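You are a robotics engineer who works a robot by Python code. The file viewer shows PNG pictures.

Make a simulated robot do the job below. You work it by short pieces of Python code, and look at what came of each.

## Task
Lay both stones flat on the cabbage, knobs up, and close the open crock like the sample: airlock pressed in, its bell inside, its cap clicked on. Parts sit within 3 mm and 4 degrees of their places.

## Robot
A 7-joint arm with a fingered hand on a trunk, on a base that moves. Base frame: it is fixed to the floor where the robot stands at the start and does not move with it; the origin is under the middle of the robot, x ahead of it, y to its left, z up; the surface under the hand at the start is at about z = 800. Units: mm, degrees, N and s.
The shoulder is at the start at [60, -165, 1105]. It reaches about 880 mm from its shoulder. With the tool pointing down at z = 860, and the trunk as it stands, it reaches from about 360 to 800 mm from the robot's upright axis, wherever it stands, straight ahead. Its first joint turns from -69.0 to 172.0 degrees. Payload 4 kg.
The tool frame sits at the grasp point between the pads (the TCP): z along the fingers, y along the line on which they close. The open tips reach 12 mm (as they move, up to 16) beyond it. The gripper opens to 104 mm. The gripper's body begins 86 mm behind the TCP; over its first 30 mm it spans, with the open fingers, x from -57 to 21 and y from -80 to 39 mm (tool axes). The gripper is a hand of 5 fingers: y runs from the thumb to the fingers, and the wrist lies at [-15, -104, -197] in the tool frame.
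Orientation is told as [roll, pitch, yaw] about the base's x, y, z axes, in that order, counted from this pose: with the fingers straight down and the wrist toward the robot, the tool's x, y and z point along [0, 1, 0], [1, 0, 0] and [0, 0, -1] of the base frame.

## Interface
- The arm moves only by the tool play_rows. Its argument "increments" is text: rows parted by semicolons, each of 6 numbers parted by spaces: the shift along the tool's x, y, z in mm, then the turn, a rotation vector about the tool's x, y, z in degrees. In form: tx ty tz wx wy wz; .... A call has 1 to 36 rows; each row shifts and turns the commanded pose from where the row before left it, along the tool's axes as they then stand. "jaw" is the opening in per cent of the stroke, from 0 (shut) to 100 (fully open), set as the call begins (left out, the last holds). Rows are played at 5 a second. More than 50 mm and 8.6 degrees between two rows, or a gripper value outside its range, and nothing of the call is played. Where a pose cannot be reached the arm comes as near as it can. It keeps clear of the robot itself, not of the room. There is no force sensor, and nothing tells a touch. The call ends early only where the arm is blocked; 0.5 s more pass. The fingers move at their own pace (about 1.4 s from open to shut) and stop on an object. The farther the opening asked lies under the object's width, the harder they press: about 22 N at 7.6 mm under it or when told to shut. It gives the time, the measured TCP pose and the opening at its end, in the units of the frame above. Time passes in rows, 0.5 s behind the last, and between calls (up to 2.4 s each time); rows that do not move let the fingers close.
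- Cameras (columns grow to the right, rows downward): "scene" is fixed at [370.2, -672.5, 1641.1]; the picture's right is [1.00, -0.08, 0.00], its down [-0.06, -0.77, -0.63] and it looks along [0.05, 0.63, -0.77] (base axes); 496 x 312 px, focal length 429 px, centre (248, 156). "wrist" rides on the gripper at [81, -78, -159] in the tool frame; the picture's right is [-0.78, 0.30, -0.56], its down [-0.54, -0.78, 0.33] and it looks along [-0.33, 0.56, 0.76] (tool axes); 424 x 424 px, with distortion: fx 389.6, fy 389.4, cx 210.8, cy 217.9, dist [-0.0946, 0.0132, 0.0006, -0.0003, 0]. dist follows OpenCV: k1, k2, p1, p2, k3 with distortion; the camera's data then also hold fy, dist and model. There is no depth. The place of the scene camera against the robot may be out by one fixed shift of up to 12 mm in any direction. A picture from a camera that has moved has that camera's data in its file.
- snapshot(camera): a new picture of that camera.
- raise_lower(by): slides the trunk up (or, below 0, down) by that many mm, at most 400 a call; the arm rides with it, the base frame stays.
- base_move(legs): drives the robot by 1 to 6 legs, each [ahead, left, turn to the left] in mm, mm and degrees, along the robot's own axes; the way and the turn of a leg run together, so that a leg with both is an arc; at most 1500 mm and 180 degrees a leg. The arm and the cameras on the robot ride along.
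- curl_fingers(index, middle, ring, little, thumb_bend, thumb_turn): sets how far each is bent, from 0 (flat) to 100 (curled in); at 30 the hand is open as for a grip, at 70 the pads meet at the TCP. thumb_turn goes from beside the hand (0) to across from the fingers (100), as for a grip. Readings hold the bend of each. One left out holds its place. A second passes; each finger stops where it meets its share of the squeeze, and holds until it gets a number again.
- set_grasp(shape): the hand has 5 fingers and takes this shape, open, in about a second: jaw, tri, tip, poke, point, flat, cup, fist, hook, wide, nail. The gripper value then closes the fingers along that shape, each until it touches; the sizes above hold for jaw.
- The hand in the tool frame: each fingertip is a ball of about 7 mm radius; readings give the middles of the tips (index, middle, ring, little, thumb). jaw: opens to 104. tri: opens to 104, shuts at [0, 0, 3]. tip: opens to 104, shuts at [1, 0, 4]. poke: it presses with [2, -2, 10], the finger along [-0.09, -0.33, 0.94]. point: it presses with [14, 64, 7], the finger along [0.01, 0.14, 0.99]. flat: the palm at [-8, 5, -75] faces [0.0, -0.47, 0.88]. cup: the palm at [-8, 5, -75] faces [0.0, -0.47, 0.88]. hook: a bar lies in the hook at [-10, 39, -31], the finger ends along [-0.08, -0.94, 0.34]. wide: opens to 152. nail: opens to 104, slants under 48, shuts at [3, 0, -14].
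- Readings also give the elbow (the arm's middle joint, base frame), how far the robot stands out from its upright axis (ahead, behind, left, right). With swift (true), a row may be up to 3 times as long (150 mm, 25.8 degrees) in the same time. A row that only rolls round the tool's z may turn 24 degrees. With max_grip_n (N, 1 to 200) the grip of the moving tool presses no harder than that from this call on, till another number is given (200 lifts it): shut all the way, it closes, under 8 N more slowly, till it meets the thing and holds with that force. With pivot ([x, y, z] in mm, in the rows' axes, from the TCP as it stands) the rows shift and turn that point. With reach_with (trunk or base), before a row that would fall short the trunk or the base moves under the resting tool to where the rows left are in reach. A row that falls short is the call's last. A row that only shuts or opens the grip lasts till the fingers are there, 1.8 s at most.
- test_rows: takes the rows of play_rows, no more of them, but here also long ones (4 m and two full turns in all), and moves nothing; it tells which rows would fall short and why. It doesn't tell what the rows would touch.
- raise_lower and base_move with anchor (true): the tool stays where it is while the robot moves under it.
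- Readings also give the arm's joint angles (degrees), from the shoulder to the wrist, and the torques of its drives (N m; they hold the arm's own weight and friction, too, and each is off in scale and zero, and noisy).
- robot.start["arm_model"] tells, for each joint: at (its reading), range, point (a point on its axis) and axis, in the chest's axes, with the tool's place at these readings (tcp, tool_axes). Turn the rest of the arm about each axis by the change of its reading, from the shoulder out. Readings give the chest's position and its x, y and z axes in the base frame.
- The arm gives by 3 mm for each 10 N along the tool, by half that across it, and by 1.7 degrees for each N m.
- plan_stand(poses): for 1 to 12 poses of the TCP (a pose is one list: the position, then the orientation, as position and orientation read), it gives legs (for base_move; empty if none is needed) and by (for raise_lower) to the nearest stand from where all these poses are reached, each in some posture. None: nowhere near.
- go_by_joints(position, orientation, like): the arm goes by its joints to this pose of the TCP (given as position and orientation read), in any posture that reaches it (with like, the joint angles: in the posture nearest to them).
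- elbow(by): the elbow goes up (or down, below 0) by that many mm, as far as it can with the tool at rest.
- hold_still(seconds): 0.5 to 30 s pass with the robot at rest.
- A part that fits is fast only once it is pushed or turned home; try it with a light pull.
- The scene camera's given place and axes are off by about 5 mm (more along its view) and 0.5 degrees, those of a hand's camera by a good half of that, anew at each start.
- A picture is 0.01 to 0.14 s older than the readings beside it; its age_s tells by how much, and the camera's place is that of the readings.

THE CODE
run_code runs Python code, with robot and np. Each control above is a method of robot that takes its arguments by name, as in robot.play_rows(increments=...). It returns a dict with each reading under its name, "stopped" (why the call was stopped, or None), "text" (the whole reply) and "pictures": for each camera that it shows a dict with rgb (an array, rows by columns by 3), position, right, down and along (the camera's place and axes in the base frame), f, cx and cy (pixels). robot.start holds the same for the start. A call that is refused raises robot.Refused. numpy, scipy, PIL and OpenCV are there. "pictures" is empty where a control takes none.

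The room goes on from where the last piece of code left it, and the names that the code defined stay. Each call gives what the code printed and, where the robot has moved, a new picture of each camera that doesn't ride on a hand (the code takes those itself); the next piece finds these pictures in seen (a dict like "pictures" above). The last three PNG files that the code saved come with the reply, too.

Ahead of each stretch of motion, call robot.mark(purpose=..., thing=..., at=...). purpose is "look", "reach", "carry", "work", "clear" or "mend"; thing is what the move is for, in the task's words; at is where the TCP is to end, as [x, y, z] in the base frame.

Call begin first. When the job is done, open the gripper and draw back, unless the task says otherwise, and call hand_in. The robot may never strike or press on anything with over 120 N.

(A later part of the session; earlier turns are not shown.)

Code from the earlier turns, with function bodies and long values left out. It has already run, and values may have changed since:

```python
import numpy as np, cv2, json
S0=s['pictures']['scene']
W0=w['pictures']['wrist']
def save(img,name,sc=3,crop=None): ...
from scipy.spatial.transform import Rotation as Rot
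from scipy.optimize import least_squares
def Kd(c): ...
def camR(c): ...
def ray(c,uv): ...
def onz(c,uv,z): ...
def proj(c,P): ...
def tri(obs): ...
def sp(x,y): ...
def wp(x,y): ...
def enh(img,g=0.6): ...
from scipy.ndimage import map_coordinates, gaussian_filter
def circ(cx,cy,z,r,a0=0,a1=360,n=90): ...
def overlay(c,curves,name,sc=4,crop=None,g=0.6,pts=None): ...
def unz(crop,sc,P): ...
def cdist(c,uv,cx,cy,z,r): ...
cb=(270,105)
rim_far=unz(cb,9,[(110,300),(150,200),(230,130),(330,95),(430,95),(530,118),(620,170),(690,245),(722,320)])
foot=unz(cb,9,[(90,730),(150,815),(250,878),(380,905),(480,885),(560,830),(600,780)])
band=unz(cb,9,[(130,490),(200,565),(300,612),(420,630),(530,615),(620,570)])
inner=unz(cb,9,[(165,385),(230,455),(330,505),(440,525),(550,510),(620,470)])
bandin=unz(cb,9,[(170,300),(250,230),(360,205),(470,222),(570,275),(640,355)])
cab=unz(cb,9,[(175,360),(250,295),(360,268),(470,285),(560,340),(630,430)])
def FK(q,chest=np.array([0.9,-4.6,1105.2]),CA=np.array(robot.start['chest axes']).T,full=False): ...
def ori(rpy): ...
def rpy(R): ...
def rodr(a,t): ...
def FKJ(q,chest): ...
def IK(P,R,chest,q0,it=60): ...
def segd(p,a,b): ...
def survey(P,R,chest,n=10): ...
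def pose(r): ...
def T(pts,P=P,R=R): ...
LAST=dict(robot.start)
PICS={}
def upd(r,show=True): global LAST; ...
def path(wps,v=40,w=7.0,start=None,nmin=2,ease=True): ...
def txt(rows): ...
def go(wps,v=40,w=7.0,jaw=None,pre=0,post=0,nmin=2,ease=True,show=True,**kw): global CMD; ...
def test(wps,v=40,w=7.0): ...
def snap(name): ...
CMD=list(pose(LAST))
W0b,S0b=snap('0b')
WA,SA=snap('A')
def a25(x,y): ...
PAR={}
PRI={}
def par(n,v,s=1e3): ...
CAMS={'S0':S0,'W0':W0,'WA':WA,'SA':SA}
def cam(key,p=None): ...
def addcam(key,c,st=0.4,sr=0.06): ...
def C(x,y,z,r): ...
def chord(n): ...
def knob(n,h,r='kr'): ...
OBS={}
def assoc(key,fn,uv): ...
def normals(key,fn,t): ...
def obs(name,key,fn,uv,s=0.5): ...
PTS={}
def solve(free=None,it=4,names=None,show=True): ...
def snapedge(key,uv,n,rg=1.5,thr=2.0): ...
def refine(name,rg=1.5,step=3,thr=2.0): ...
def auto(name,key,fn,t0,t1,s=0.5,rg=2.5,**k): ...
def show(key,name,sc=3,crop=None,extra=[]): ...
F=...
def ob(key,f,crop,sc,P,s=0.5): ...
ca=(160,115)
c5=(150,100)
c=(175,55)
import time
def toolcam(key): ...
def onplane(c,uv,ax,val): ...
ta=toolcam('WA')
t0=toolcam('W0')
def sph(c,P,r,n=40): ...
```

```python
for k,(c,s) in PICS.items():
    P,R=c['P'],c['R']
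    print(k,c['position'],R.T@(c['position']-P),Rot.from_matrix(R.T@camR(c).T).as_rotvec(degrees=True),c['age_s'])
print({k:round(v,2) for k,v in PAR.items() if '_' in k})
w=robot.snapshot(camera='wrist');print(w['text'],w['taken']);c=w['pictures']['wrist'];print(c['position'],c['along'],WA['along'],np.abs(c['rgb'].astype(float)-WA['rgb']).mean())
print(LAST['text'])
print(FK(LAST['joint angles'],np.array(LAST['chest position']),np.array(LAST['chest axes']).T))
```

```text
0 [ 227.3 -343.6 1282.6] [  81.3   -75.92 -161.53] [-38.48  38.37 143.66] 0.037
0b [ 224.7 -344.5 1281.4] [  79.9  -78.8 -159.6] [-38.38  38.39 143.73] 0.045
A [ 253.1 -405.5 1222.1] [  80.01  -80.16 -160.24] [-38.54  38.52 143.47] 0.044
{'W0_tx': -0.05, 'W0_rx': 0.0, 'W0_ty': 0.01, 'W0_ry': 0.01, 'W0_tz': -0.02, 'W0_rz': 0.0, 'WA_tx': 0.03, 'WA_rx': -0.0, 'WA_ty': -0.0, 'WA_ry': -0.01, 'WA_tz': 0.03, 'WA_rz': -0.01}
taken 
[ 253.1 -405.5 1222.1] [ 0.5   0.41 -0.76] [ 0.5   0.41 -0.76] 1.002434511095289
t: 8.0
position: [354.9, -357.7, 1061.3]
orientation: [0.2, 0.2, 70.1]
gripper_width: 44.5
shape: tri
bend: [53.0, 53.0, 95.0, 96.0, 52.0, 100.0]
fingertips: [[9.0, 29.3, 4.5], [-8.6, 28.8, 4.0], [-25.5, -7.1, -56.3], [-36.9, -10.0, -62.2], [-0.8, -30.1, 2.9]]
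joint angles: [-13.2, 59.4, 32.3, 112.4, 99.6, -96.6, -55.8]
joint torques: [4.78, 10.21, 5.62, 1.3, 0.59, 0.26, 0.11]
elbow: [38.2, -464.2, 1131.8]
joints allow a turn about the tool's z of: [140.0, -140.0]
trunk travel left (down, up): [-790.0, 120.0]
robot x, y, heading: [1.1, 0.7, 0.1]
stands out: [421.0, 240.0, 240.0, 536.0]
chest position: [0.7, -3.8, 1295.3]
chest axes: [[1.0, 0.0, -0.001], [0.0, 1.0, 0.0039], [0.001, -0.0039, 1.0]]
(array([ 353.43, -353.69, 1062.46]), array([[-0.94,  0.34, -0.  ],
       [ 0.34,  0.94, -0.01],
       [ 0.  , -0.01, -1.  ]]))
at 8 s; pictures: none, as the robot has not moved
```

```python
MT=np.array([81,-78,-159.]);MR=Rot.from_rotvec([-38.47,38.43,143.62],degrees=True).as_matrix()
def addw(key,c,st=0.8,sr=0.08):
    c=dict(c)
    if 'raw' not in c: c['raw']=(c['position'].copy(),camR(c).T,c['P'].copy(),c['R'].copy())
    cp,cR,P,R=c['raw']
    Rm=Rot.from_matrix([cR@MR.T,R]).mean().as_matrix()
    Pm=(P+(cp-Rm@MT))/2
    c['P'],c['R']=Pm,Rm;c['position']=Pm+Rm@MT;c['right'],c['down'],c['along']=(Rm@MR).T
    addcam(key,c,st,sr);return c
def tcam(c,p=None):
    o=dict(c);o['position']=MT.copy();o['right'],o['down'],o['along']=MR.T
    return cam(o,p)
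def toolpose(key,p=None):
    c=cam(key,p);t=tcam(CAMS[key],p);R=camR(c).T@camR(t);return c['position']-R@t['position'],R
def addtool(key):
    o=dict(CAMS[key]);o['position']=MT.copy();o['right'],o['down'],o['along']=MR.T;CAMS['T'+key]=o
addw('W0',W0);addw('WA',WA);addw('W0b',W0b)
for k in list(OBS):
    if k.startswith('W0') and not k.startswith('W0b'): o=OBS[k];obs('W0b'+k[2:],'W0b',o['fn'],o['uv'])
for k in OBS:
    if not any(s in k for s in('k1b','k2','s1b','cab','mcapt','WApt','S0pb')): refine(k,1.3)
addtool('WA')
def ballfn(key,P,r=7.0):
    def fn(p,t):
        pos=MT;v=np.array(P)-pos;v/=np.linalg.norm(v);a=np.cross(v,[0.3,0.1,1]);a/=np.linalg.norm(a);b=np.cross(v,a);t=np.radians(t)
        return np.array(P)+p['fr']*(np.outer(np.cos(t),a)+np.outer(np.sin(t),b))
    fn.tr=(0,360);return fn
par('fr',7,0.4)
c=(150,140)
obs('TAi','TWA',ballfn('TWA',WA['tips'][0]),unz(c,5,[(212,440),(215,485),(245,515),(285,521),(315,503)]),1.5)
obs('TAm','TWA',ballfn('TWA',WA['tips'][1]),unz(c,5,[(338,530),(345,575),(375,598),(415,601),(445,585)]),1.5)
solve(it=2)
def lean(yaw,ax=0,ay=0):
    # ax>0: the hand's body leans to tool +y ; ay>0: leans to tool -x
    return ori([0,0,yaw])@Rot.from_rotvec([ax,ay,0],degrees=True).as_matrix()
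print(lean(0,10,0)@[0,0,-100],lean(0,0,10)@[0,0,-100])
ch=np.array(LAST['chest position'])
for y in (125,135,145,160):
  for ax,ay in((0,0),(10,0),(7,5)):
    o=survey((424,-275,792),lean(y,ax,ay),ch,6);print(y,ax,ay,'none' if not o else (round(o[0][0]),o[0][1].round(),o[0][2].round()))
print('shelf corner',tri([(cam('S0'),sp(875,970)),(cam('W0'),wp(283,308))]))
for uv in [(133,113),(1106,75),(68,1045),(1390,935)]: print(onz(cam('S0'),sp(*uv),PAR['zT']))
```

```text
htx=0.14(0.56)  hrx=-0.18(0.15)  stx=6.22(2.96)  srx=-0.23(0.14)  hty=1.75(0.74)  hry=0.12(0.11)  sty=2.39(2.40)  sry=-0.04(0.18)  htz=-0.64(1.60)  hrz=0.04(0.17)  stz=3.81(6.95)  srz=-0.13(0.18)  wf=-0.00(0.00)  sf=0.00(0.00)  zT=759.14(6.45)  cx=577.64(4.54)  cy=-50.36(4.65)  cR=75.43(1.06)  cH=158.58(2.24)  cB=122.48(1.75)  cRi=65.75(1.08)  cBi=122.47(1.83)  cC=97.27(1.69)  cRt=69.24(1.02)  mx=330.94(1.65)  my=-132.01(3.51)  mL=161.71(2.33)  mLR=76.28(1.09)  s1x=427.16(2.45)  s1y=-246.38(2.06)  s1a=-97.16(0.29)  sR=63.31(0.93)  ste=1.77(0.43)  sth=15.20(1.11)  kd=28.09(0.66)  kr=10.49(0.22)  kh=18.63(0.82)  px=638.42(5.21)  py=-217.75(2.53)  pR=21.54(0.31)  pH=22.66(0.50)  bx=454.84(2.95)  by=-103.49(3.93)  bR=12.50(0.28)  bH=43.48(1.02)  mP=243.85(3.44)  s2x=694.52(6.23)  s2y=27.75(5.83)  s2a=8.18(1.13)  fr=6.85(0.32)
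S0rim:0.48  S0foot:0.08  S0band:0.09  S0rimi:0.46  S0bandi:0.11  S0cab:0.52  S0mband:0.14  S0mfoot:0.07  S0mlid:0.39  S0mcapt:0.32  S0mcapb:0.32  S0bt:0.25  S0bb:0.64  S0s2:0.33  S0s2c:0.66  S0k2b:0.76  S0k2t:0.38  S0pt:0.26  S0pb:0.60  S0s1c:0.19  S0s1:0.16  S0k1t:0.40  W0pt:0.27  W0pb:0.16  WAs1c:0.12  WAs1:0.25  WAs1b:0.39  WAk1t:0.44  WAk1b:1.09  WAmfoot:0.11  WAmband:0.13  WAmlid:0.50  WAmcapb:0.09  WAmcapt:1.31  WAbt:0.38  WAbb:0.51  WAfoot:0.09  WAband:0.12  WArim:0.45  WArimi:0.51  WAbandi:0.08  WAcab:0.92  WApt:0.59  W0bpt:0.26  W0bpb:0.30  TAi:0.18  TAm:0.31
[17.36  0.   98.48] [  0.   -17.36  98.48]
125 0 0 (19, array([  25.,   42.,  -32.,   70.,   81.,  -96., -118.]), array([ 186., -382., 1066.]))
125 10 0 (27, array([  24.,   46.,  -38.,   80.,   78.,  -88., -111.]), array([ 174., -402., 1079.]))
125 7 5 (23, array([  29.,   44.,  -42.,   74.,   79.,  -92., -110.]), array([ 194., -392., 1080.]))
135 0 0 (17, array([  30.,   42.,  -40.,   68.,   82.,  -98., -125.]), array([ 203., -382., 1076.]))
135 10 0 (32, array([  35.,   51.,  -57.,   79.,   85.,  -83., -117.]), array([ 200., -416., 1114.]))
135 7 5 (35, array([  49.,   50.,  -78.,   74.,   97.,  -80., -116.]), array([ 238., -413., 1145.]))
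145 0 0 (9, array([  28.,   37.,  -33.,   67.,   72., -106., -134.]), array([ 207., -360., 1059.]))
145 10 0 (33, array([  43.,   51.,  -69.,   79.,   89.,  -82., -124.]), array([ 219., -418., 1133.]))
145 7 5 (16, array([  32.,   42.,  -47.,   74.,   75.,  -99., -125.]), array([ 211., -382., 1082.]))
160 0 0 (17, array([  43.,   43.,  -64.,   67.,   86.,  -98., -142.]), array([ 244., -384., 1111.]))
160 10 0 (21, array([  35.,   47.,  -56.,   79.,   77.,  -94., -136.]), array([ 211., -401., 1102.]))
160 7 5 (7, array([  28.,   37.,  -38.,   75.,   61., -108., -138.]), array([ 207., -358., 1056.]))
shelf corner (array([ 533.66, -395.14,  889.24]), [array([-0.91,  1.48]), array([-0.39, -2.41])])
[240.37 175.95 759.14]
[794.79 163.36 759.14]
[ 228.42 -349.4   759.14]
[ 783.59 -345.76  759.14]
at 8 s; pictures: none, as the robot has not moved
```

```python
def kxy(n): a=np.radians(PAR[n+'a']);return np.array([PAR[n+'x']+PAR['kd']*np.cos(a),PAR[n+'y']+PAR['kd']*np.sin(a)])
RG1=lean(148,5,0)
wps=[(np.r_[kxy('s1')+[-8,-12],930],lean(128,4,0)),(np.r_[kxy('s1'),850],RG1)]
test(wps)
rows,_,_=path(wps)
if 'every row is in reach' in robot.test_rows(increments=txt(rows))['text']:
    go(wps)
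    WB,SB=snap('B');addw('WB',WB)
    overlay(cam('WB'),[F[k](PAR,np.linspace(*F[k].tr,60)) for k in('s1','s1c','k1t','k1b','mfoot','bt')],'a.png',2.5); save(enh(SB),'b.png',3)
```

```text
14 every row is in reach
fingertips at the last pose, as now bent (base frame): [[394.0, -265.0, 845.0], [404.0, -250.0, 845.0], [438.0, -253.0, 908.0], [446.0, -243.0, 914.0], [449.0, -289.0, 851.0]]
stopped None | pos [422.0, -272.5, 849.9] ori [-0.1, 4.7, 147.9] w 44.6 | q [32.7, 47.4, -43.1, 82.9, 81.9, -103.2, -124.4] elbow [202.2, -410.2, 1097.5] chest [2.1, -4.6, 1295.1]
   tips [[9.0, 29.3, 4.5], [-8.6, 28.8, 4.0], [-25.5, -7.1, -56.3], [-36.9, -10.0, -62.2], [-0.8, -30.1, 2.9]] bend [53.0, 53.0, 95.0, 96.0, 52.0, 100.0] tq [11.91, 6.15, 5.99, 2.95, 0.5, -0.5, 0.03]
   err [-1.66  1.75 -0.1 ] [ 0.24  0.2  -0.09]
at 11 s; pictures: scene, a.png, b.png
```

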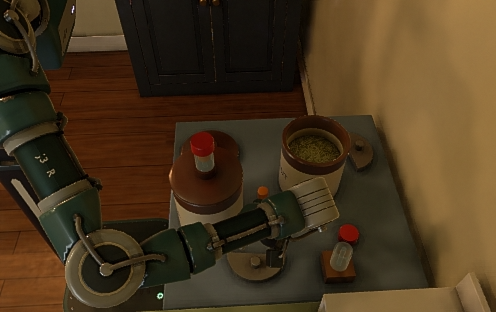

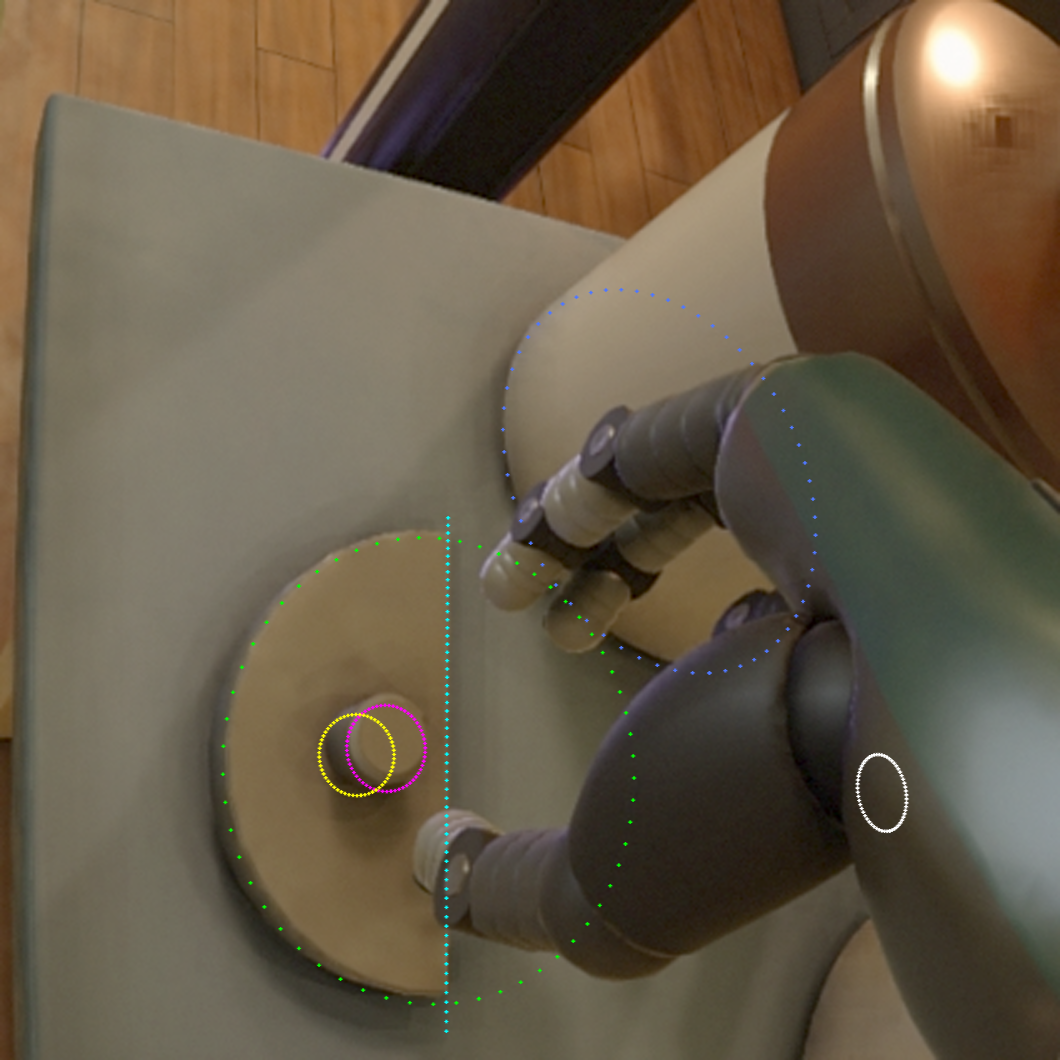

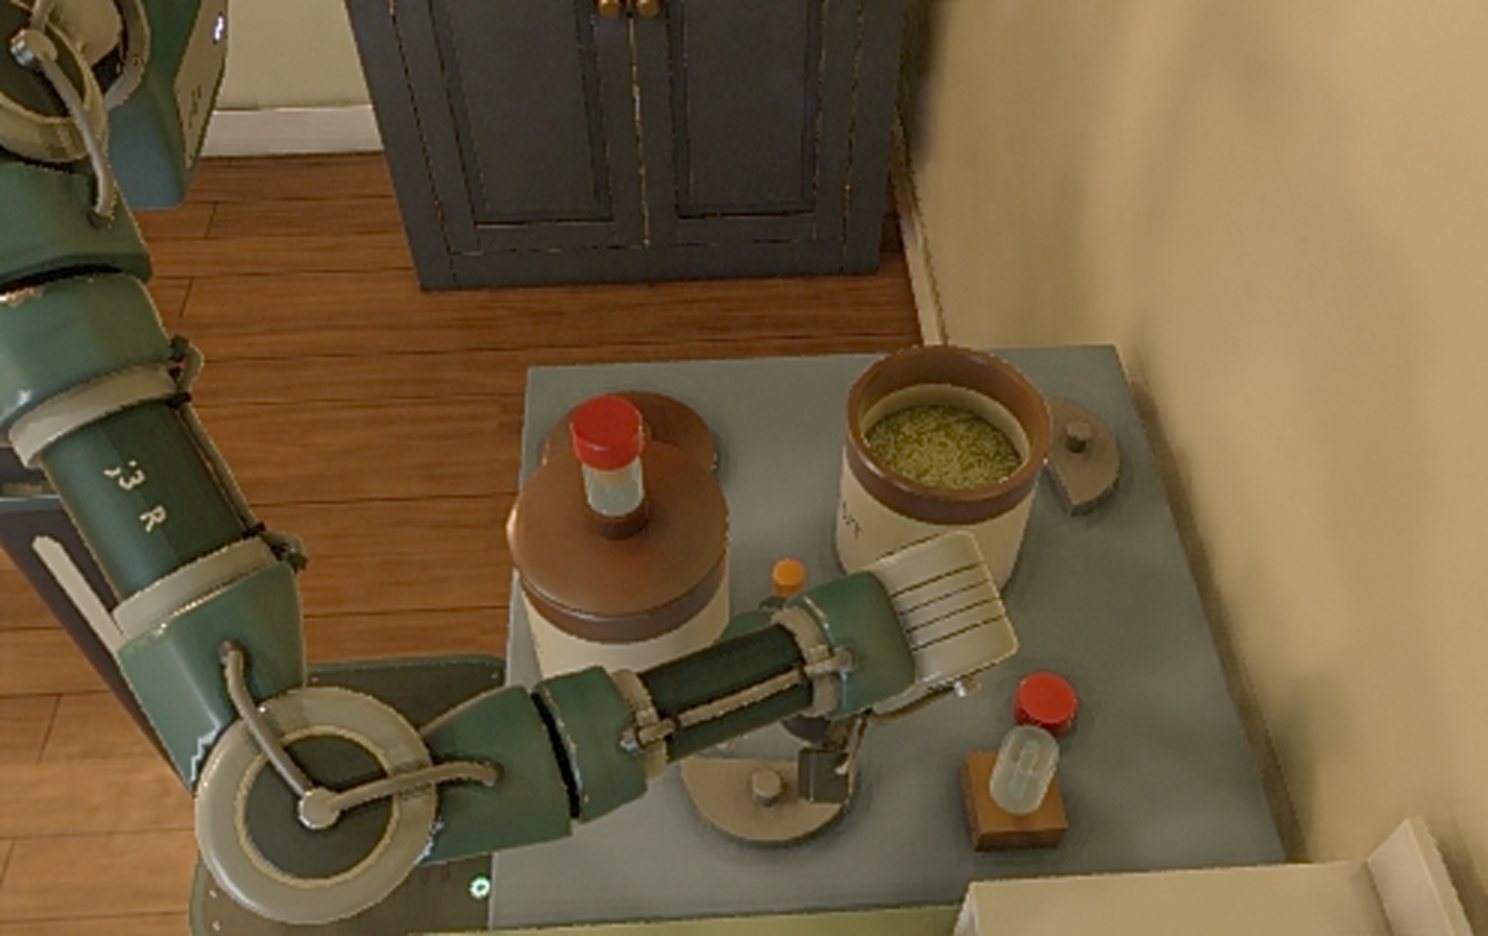

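```python
def o25(key,f,P,s=0.5,ref=1.5):
    obs(key+f,key,F[f],[a25(*u) for u in P],s)
o25('WB','s1',[(435,531),(370,541),(300,578),(250,645),(226,740),(238,850),(290,935),(360,978),(430,993)])
o25('WB','s1c',[(449,545),(449,650),(448,790)])
o25('WB','k1t',[(352,735),(362,705),(388,692),(415,704),(426,738),(415,772),(388,783),(362,768)])
o25('WB','mfoot',[(525,338),(508,380),(503,430),(510,480)])
o25('WB','mband',[(783,122),(767,170),(768,240),(780,300),(795,345)])
o25('WB','foot',[(850,930),(822,970),(808,1020)])
par('tx',228.4);par('ty',-349.4);par('ta',-1.0)
solve(it=2,show=False)
for k in [k for k in OBS if k.startswith('WB')]: refine(k,1.5)
solve(it=2)
print(kxy('s1'),PAR['zT']+PAR['sth'],toolpose('WB')[0],CMD[0])
show('WB','a.png',5,(70,190,270,410)); save(enh(WB),'b.png',12,(115,260,195,335)); save(enh(WB),'c.png',6,(290,0,424,210))
```

```text
htx=-0.02(0.55)  hrx=-0.09(0.13)  stx=5.21(2.39)  srx=-0.17(0.13)  hty=2.21(0.66)  hry=0.14(0.10)  sty=3.27(2.10)  sry=-0.09(0.17)  htz=-1.72(1.23)  hrz=0.02(0.16)  stz=5.52(3.93)  srz=-0.21(0.17)  wf=-0.00(0.00)  sf=0.00(0.00)  zT=762.61(1.85)  cx=574.89(1.51)  cy=-51.94(1.73)  cR=75.01(0.40)  cH=157.60(0.87)  cB=121.50(0.61)  cRi=65.41(0.65)  cBi=121.67(0.88)  cC=96.63(1.10)  cRt=69.01(0.54)  mx=329.57(0.93)  my=-133.60(1.17)  mL=160.62(0.91)  mLR=75.84(0.44)  s1x=425.71(0.75)  s1y=-246.39(0.89)  s1a=-97.20(0.24)  sR=63.29(0.36)  ste=2.20(0.22)  sth=14.13(0.64)  kd=28.70(0.38)  kr=10.56(0.09)  kh=19.02(0.62)  px=635.58(1.52)  py=-218.30(1.38)  pR=21.41(0.15)  pH=22.52(0.40)  bx=452.78(1.12)  by=-105.00(1.46)  bR=12.44(0.22)  bH=43.12(0.83)  mP=242.13(1.14)  s2x=691.06(2.21)  s2y=26.82(2.46)  s2a=8.06(1.10)  fr=6.96(0.31)  tx=228.40(1000.00)  ty=-349.40(1000.00)  ta=-1.00(1000.00)
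S0rim:0.48  S0foot:0.08  S0band:0.09  S0rimi:0.46  S0bandi:0.11  S0cab:0.52  S0mband:0.14  S0mfoot:0.09  S0mlid:0.40  S0mcapt:0.33  S0mcapb:0.32  S0bt:0.26  S0bb:0.64  S0s2:0.33  S0s2c:0.68  S0k2b:0.78  S0k2t:0.49  S0pt:0.26  S0pb:0.58  S0s1c:0.19  S0s1:0.15  S0k1t:0.43  W0pt:0.27  W0pb:0.16  WAs1c:0.13  WAs1:0.28  WAs1b:0.36  WAk1t:0.42  WAk1b:1.35  WAmfoot:0.12  WAmband:0.13  WAmlid:0.50  WAmcapb:0.10  WAmcapt:1.30  WAbt:0.38  WAbb:0.52  WAfoot:0.07  WAband:0.11  WArim:0.45  WArimi:0.52  WAbandi:0.08  WAcab:0.92  WApt:0.63  W0bpt:0.27  W0bpb:0.30  TAi:0.26  TAm:0.20  WBs1:0.82  WBs1c:0.19  WBk1t:0.61  WBmfoot:0.16  WBmband:0.11  WBfoot:0.11
[ 422.11 -274.87] 776.7403457401135 [ 422.91 -272.61  851.08] [ 423.66 -274.25  850.  ]
at 11 s; pictures: a.png, b.png, c.png
```

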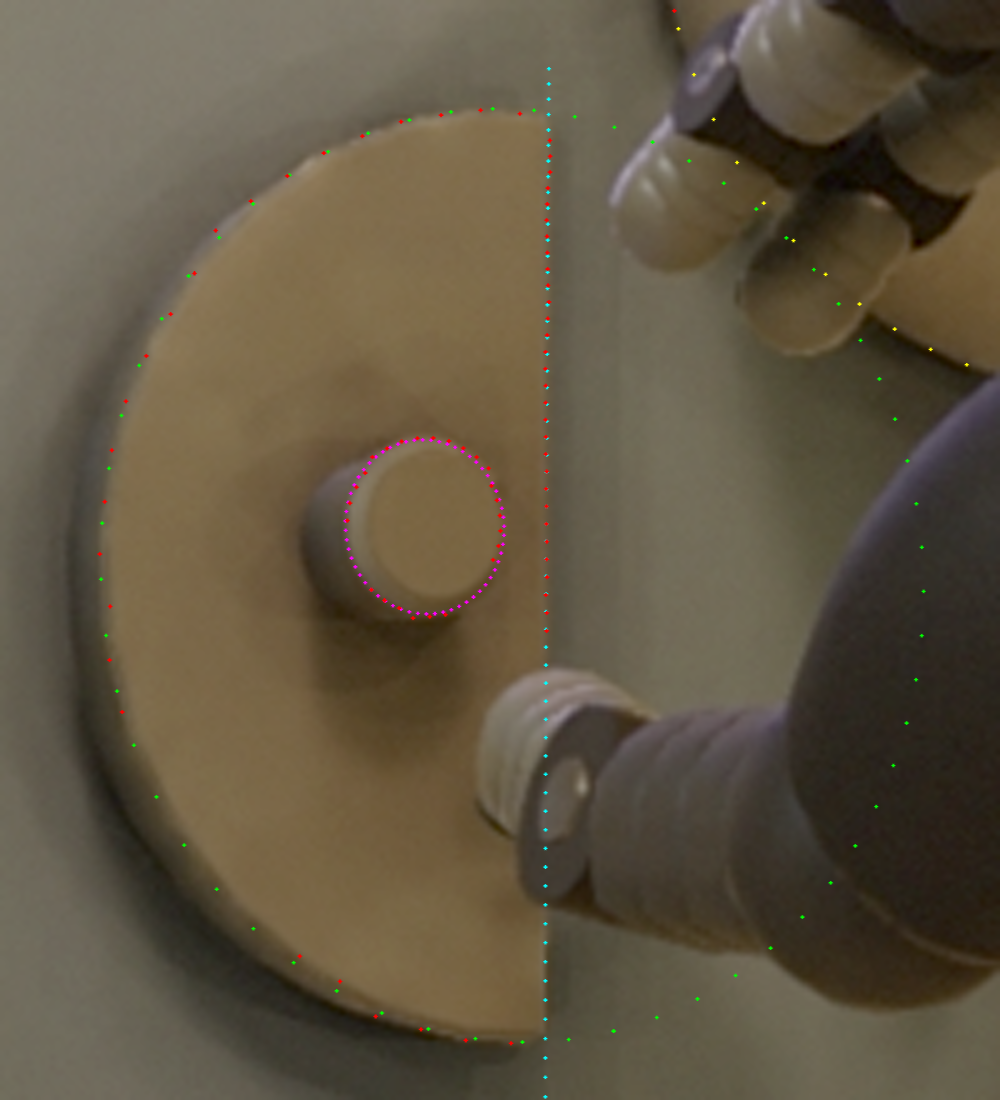

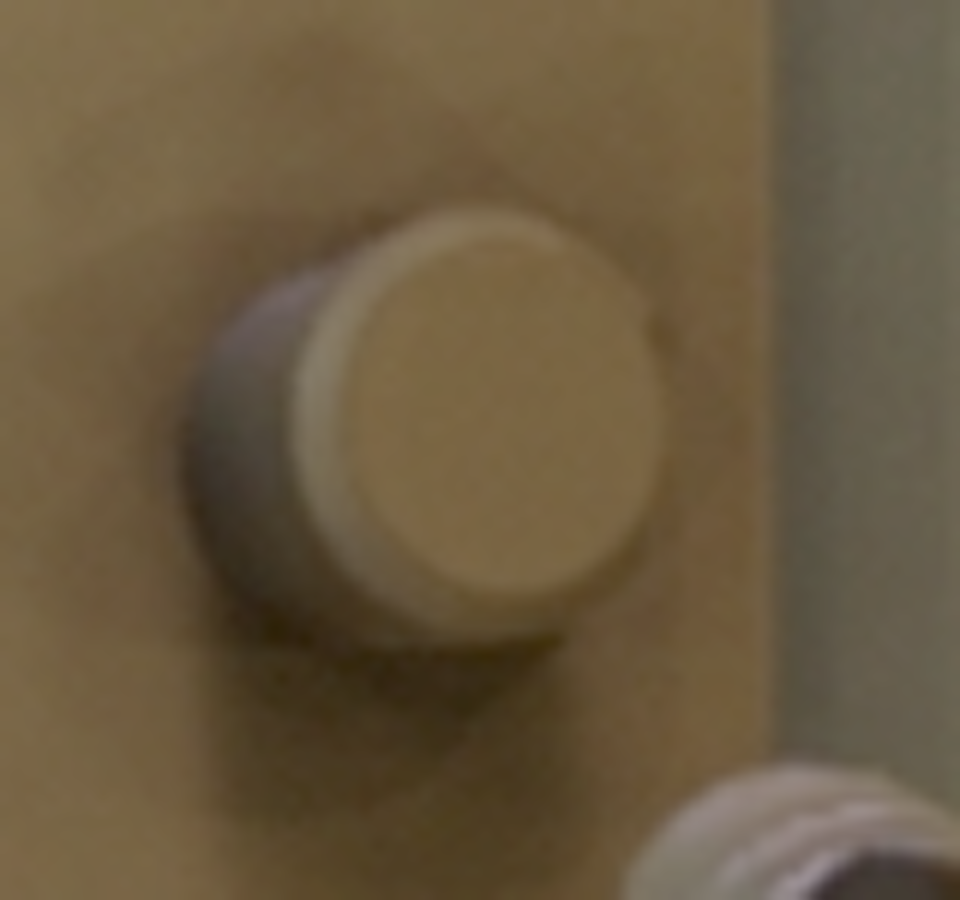

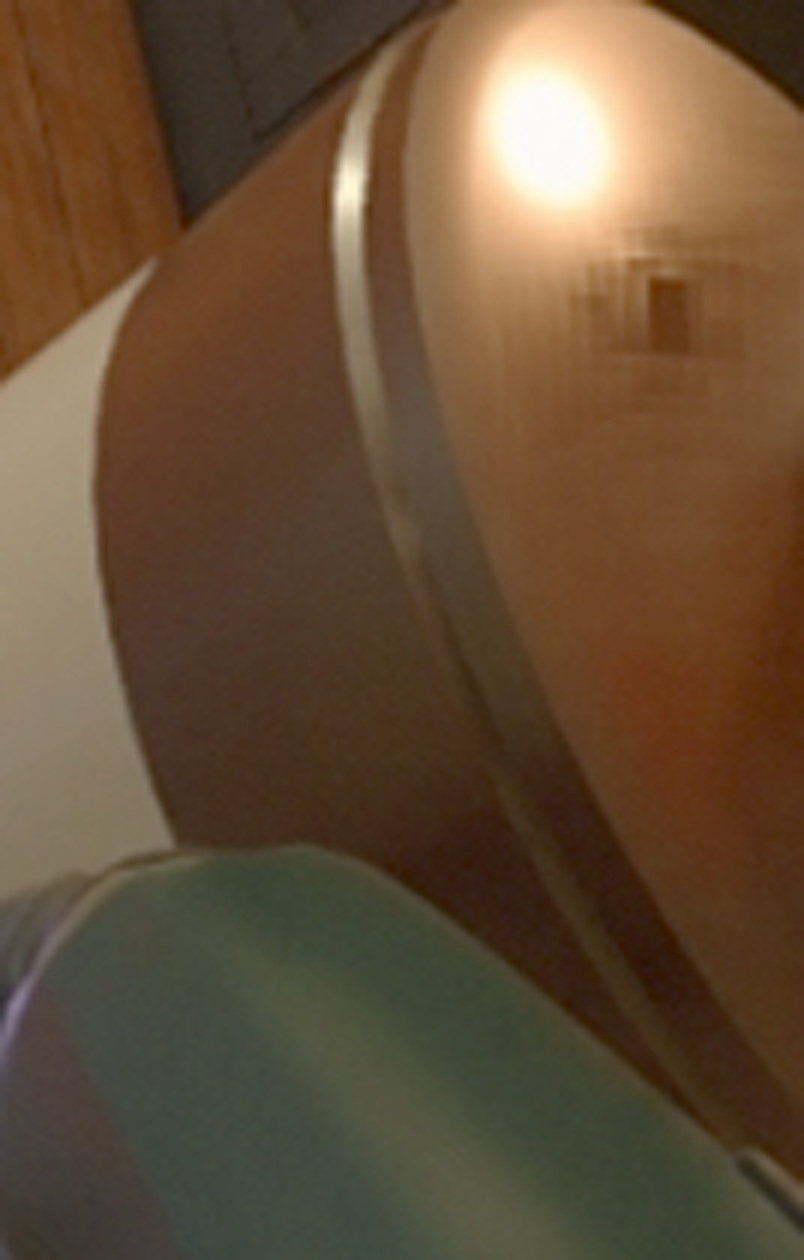

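```python
CMD=list(toolpose('WB'))
RG1=lean(152,0,0)
PG1=np.r_[kxy('s1'),PAR['zT']+PAR['sth']+14.0]-0.8*RG1[:,1]
wps=[(PG1+[0,0,22],RG1),(PG1,RG1)]
rows,_,_=path(wps,v=18)
t=robot.test_rows(increments=txt(rows))['text'];print(t)
if 'every row is in reach' in t:
    robot.mark(purpose='reach',thing='near stone',at=PG1.round().tolist())
    go(wps,v=18)
    WC,SC=snap('C');addw('WC',WC)
    overlay(cam('WC'),[F[k](PAR,np.linspace(*F[k].tr,60)) for k in('s1','s1c','k1t','k1b','mfoot')],'a.png',3)
```

```text
every row is in reach
fingertips at the last pose, as now bent (base frame): [[393.0, -270.0, 787.0], [402.0, -254.0, 787.0], [441.0, -257.0, 847.0], [448.0, -247.0, 853.0], [450.0, -290.0, 789.0]]
stopped None | pos [422.9, -273.7, 807.5] ori [0.5, -1.4, 152.4] w 45.7 | q [35.5, 40.8, -46.9, 67.4, 79.8, -105.5, -136.1] elbow [225.4, -377.1, 1085.3] chest [-2.4, -1.6, 1295.8]
   tips [[9.4, 27.8, 3.2], [-8.6, 28.8, 4.0], [-25.5, -7.1, -56.3], [-36.9, -10.0, -62.2], [-0.8, -30.1, 2.9]] bend [54.0, 53.0, 95.0, 96.0, 52.0, 100.0] tq [1.47, 1.87, -1.94, -2.14, -2.16, 3.72, -0.56]
   err [ 0.09  1.54 16.76] [0.21 1.47 0.41]
at 13 s; pictures: scene, a.png
```

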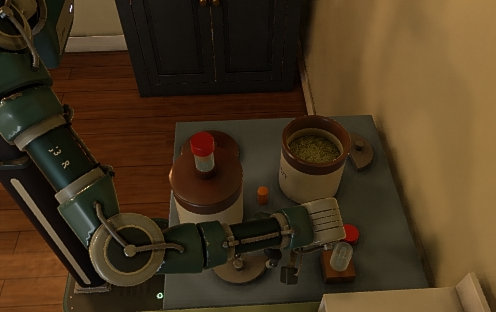

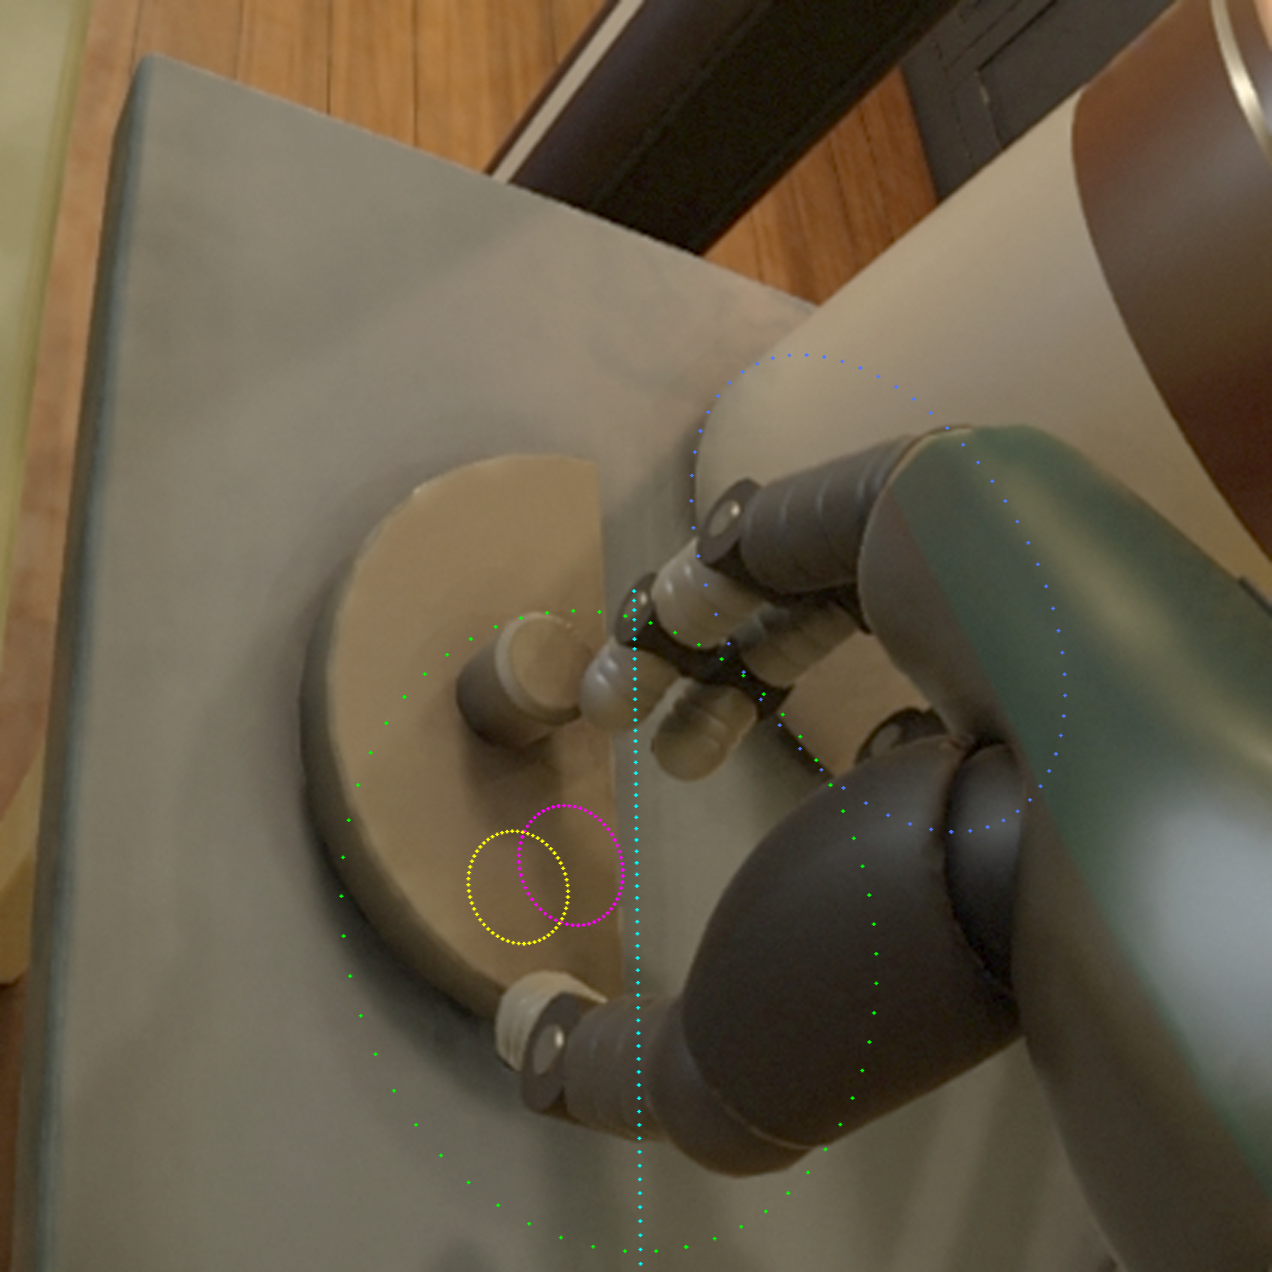

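```python
print(LAST['text'])
q=np.array(LAST['joint angles']);P,Rt,pts,J=FKJ(q,np.array(LAST['chest position']))
dt=np.array(LAST['joint torques'])-np.array([11.91, 6.15, 5.99, 2.95, 0.5, -0.5, 0.03])
Jm=J.copy();Jm[:3]/=1000;Jm[3:]/=200
w,*_=np.linalg.lstsq(Jm.T,-dt,rcond=None);print('F',w[:3],'M',w[3:],'res',Jm.T@w+dt,'offset',np.cross(w[:3],w[3:])/(w[:3]@w[:3])*1000)
print(pts)
c=cam('WC')
print('knob top',onz(c,np.array([540,665])/3,796),'corner',onz(c,np.array([598,462])/3,776.7))
print('tips',WC['tips']@WC['R'].T+WC['P'])
save(enh(SC),'a.png',7,(170,190,380,312)); save(enh(WC),'b.png',8,(130,170,270,290))
```

```text
t: 12.9
position: [422.9, -273.7, 807.5]
orientation: [0.5, -1.4, 152.4]
gripper_width: 45.7
shape: tri
bend: [54.0, 53.0, 95.0, 96.0, 52.0, 100.0]
fingertips: [[9.4, 27.8, 3.2], [-8.6, 28.8, 4.0], [-25.5, -7.1, -56.3], [-36.9, -10.0, -62.2], [-0.8, -30.1, 2.9]]
joint angles: [35.5, 40.8, -46.9, 67.4, 79.8, -105.5, -136.1]
joint torques: [1.47, 1.87, -1.94, -2.14, -2.16, 3.72, -0.56]
elbow: [225.4, -377.1, 1085.3]
joints allow a turn about the tool's z of: [270.0, -60.0]
trunk travel left (down, up): [-790.0, 120.0]
robot x, y, heading: [1.0, 0.7, 0.1]
stands out: [583.0, 240.0, 240.0, 455.0]
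chest position: [-2.4, -1.6, 1295.8]
chest axes: [[1.0, -0.0001, 0.0011], [0.0001, 1.0, 0.0008], [-0.0011, -0.0008, 1.0]]
F [-11.95  -0.24  41.05] M [ 0.7  -1.8  -1.08] res [ 0.44  0.31 -1.01  0.    0.72  0.48  0.09] offset [40.52  8.57 11.84]
[[  56.9   -92.1  1295.7 ]
 [  56.89 -162.1  1295.71]
 [ 101.73 -228.73 1232.81]
 [ 223.05 -373.22 1086.24]
 [ 320.9  -362.98 1051.43]
 [ 525.06 -306.61 1001.56]
 [ 494.62 -291.08  958.42]]
knob top [ 385.54 -277.57  796.  ] corner [ 324.46 -245.12  776.7 ]
tips [[ 393.84 -269.14  805.06]
 [ 401.26 -252.72  804.13]
 [ 442.45 -254.59  863.39]
 [ 450.45 -245.85  869.11]
 [ 449.86 -286.92  803.86]]
at 13 s; pictures: a.png, b.png
```

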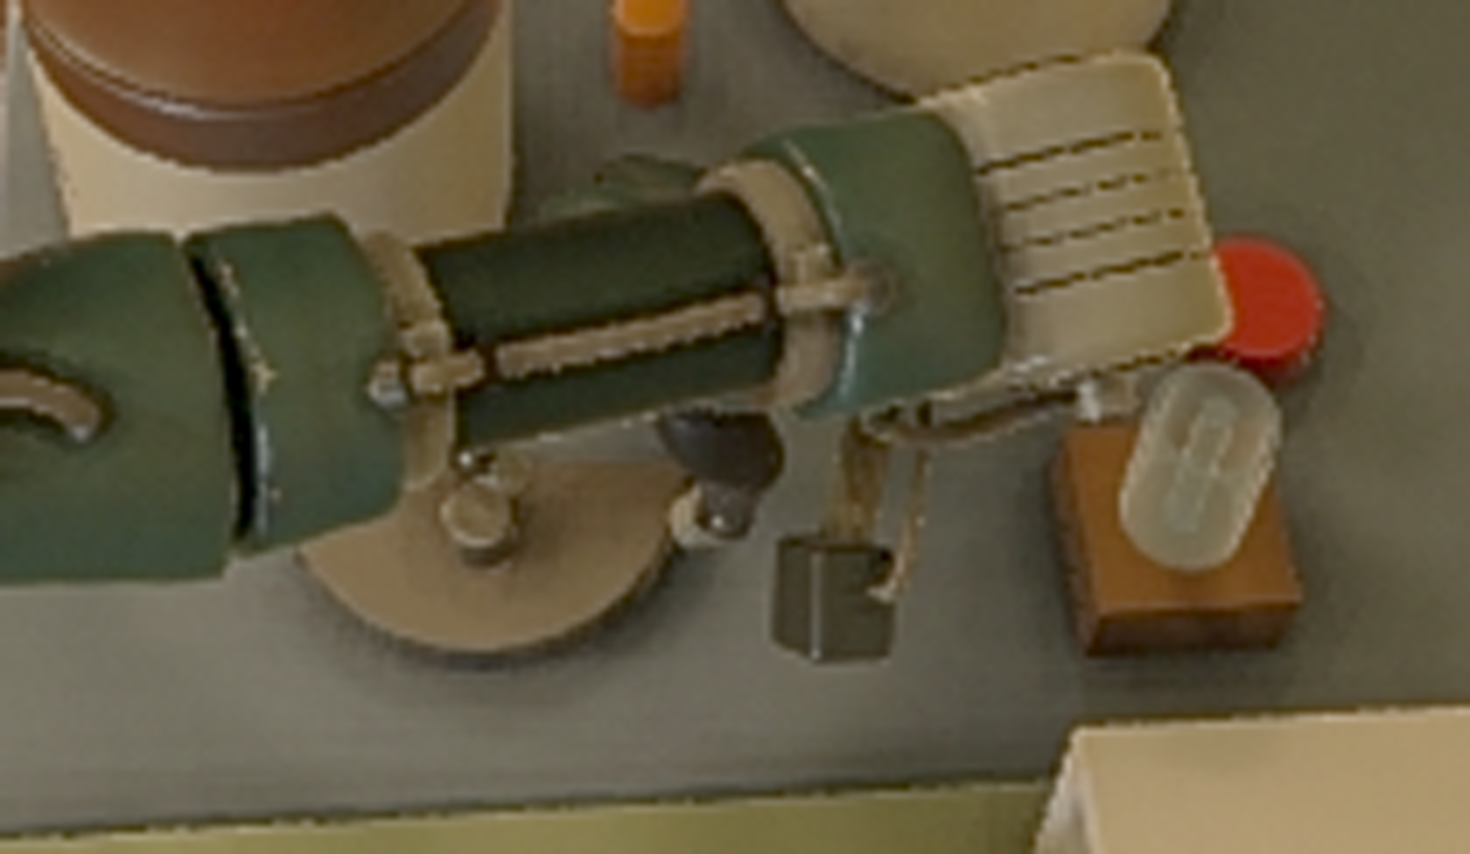

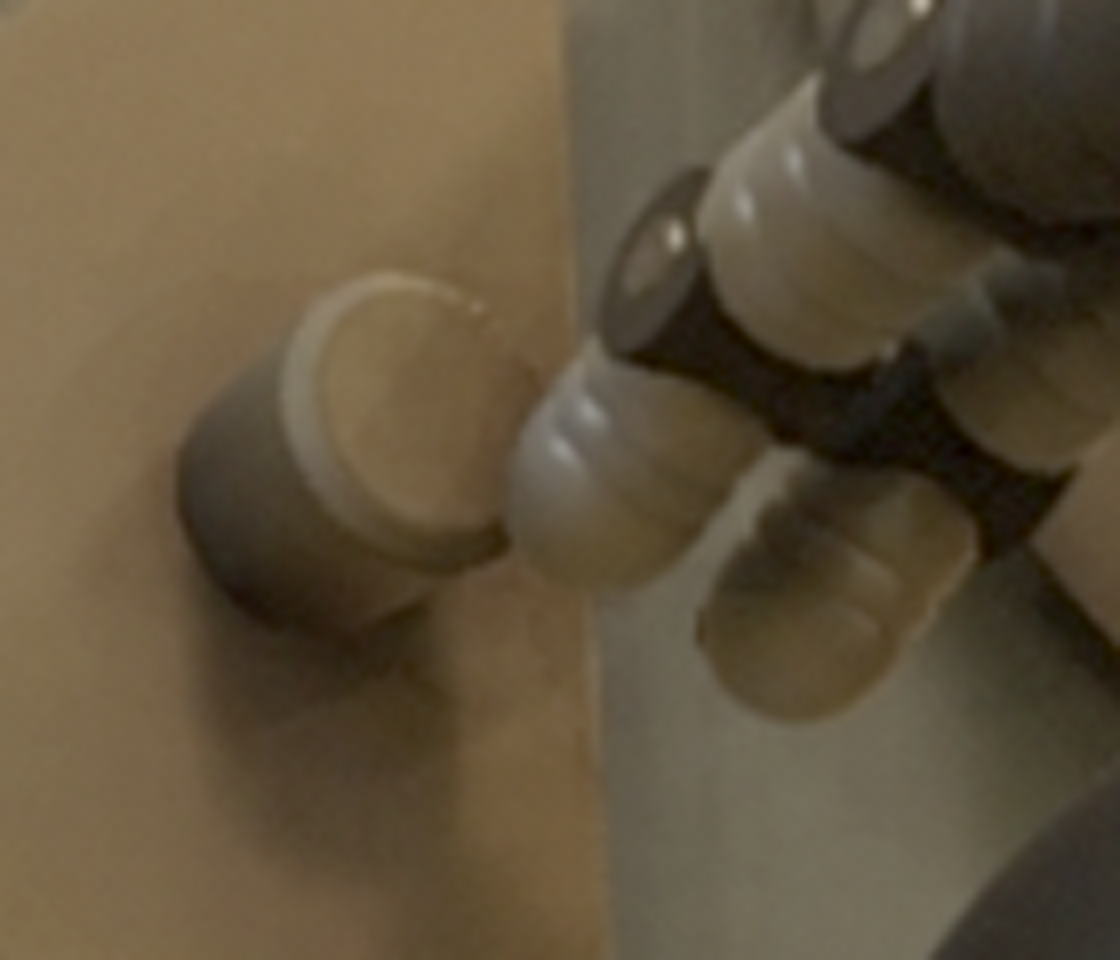

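```python
print(rows)
robot.mark(purpose='mend',thing='near stone',at=[400,-276,826])
go([(CMD[0]+[0,0,24],RG1),(CMD[0]+[-8,0,33],RG1),(CMD[0]+[-30,-2,36],RG1)],v=14)
WD,SD=snap('D');addw('WD',WD)
def newstone(n,x,y,a):
    par(n+'x',x);par(n+'y',y);par(n+'a',a)
    F[n]=C(n+'x',n+'y','zT+sth','sR');F[n+'b']=C(n+'x',n+'y','zT','sRb');F[n+'c']=chord(n);F[n+'kt']=knob(n,1);F[n+'kb']=knob(n,0)
par('sRb',63.5)
newstone('n1',389,-249,-97.2)
overlay(cam('WD'),[F[k](PAR,np.linspace(*F[k].tr,60)) for k in('n1','n1c','n1kt','n1kb','mfoot')],'a.png',3)
```

```text
[[ 0.49  0.13  5.02 -0.61 -0.   -0.54]
 [ 0.92  0.24 10.77 -1.3  -0.   -1.16]
 [ 0.8   0.26 14.36 -1.73 -0.   -1.54]
 [ 0.14  0.18 14.37 -0.99 -0.   -0.88]
 [ 0.    0.   10.79  0.    0.    0.  ]
 [ 0.    0.    5.04  0.    0.    0.  ]]
stopped None | pos [394.1, -277.5, 828.8] ori [0.1, 0.4, 152.2] w 44.1 | q [29.9, 47.6, -44.2, 81.5, 82.4, -104.2, -129.9] elbow [190.6, -405.5, 1092.2] chest [2.0, -3.2, 1294.1]
   tips [[9.7, 29.4, 4.6], [-8.6, 28.8, 4.0], [-25.5, -7.1, -56.3], [-36.9, -10.0, -62.2], [-0.8, -30.1, 2.9]] bend [53.0, 53.0, 95.0, 96.0, 52.0, 100.0] tq [11.82, 5.41, 5.08, 2.24, 0.55, -0.59, -0.03]
   err [ 1.29 -0.26  2.06] [-0.28 -0.31  0.2 ]
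at 15 s; pictures: scene, a.png
```

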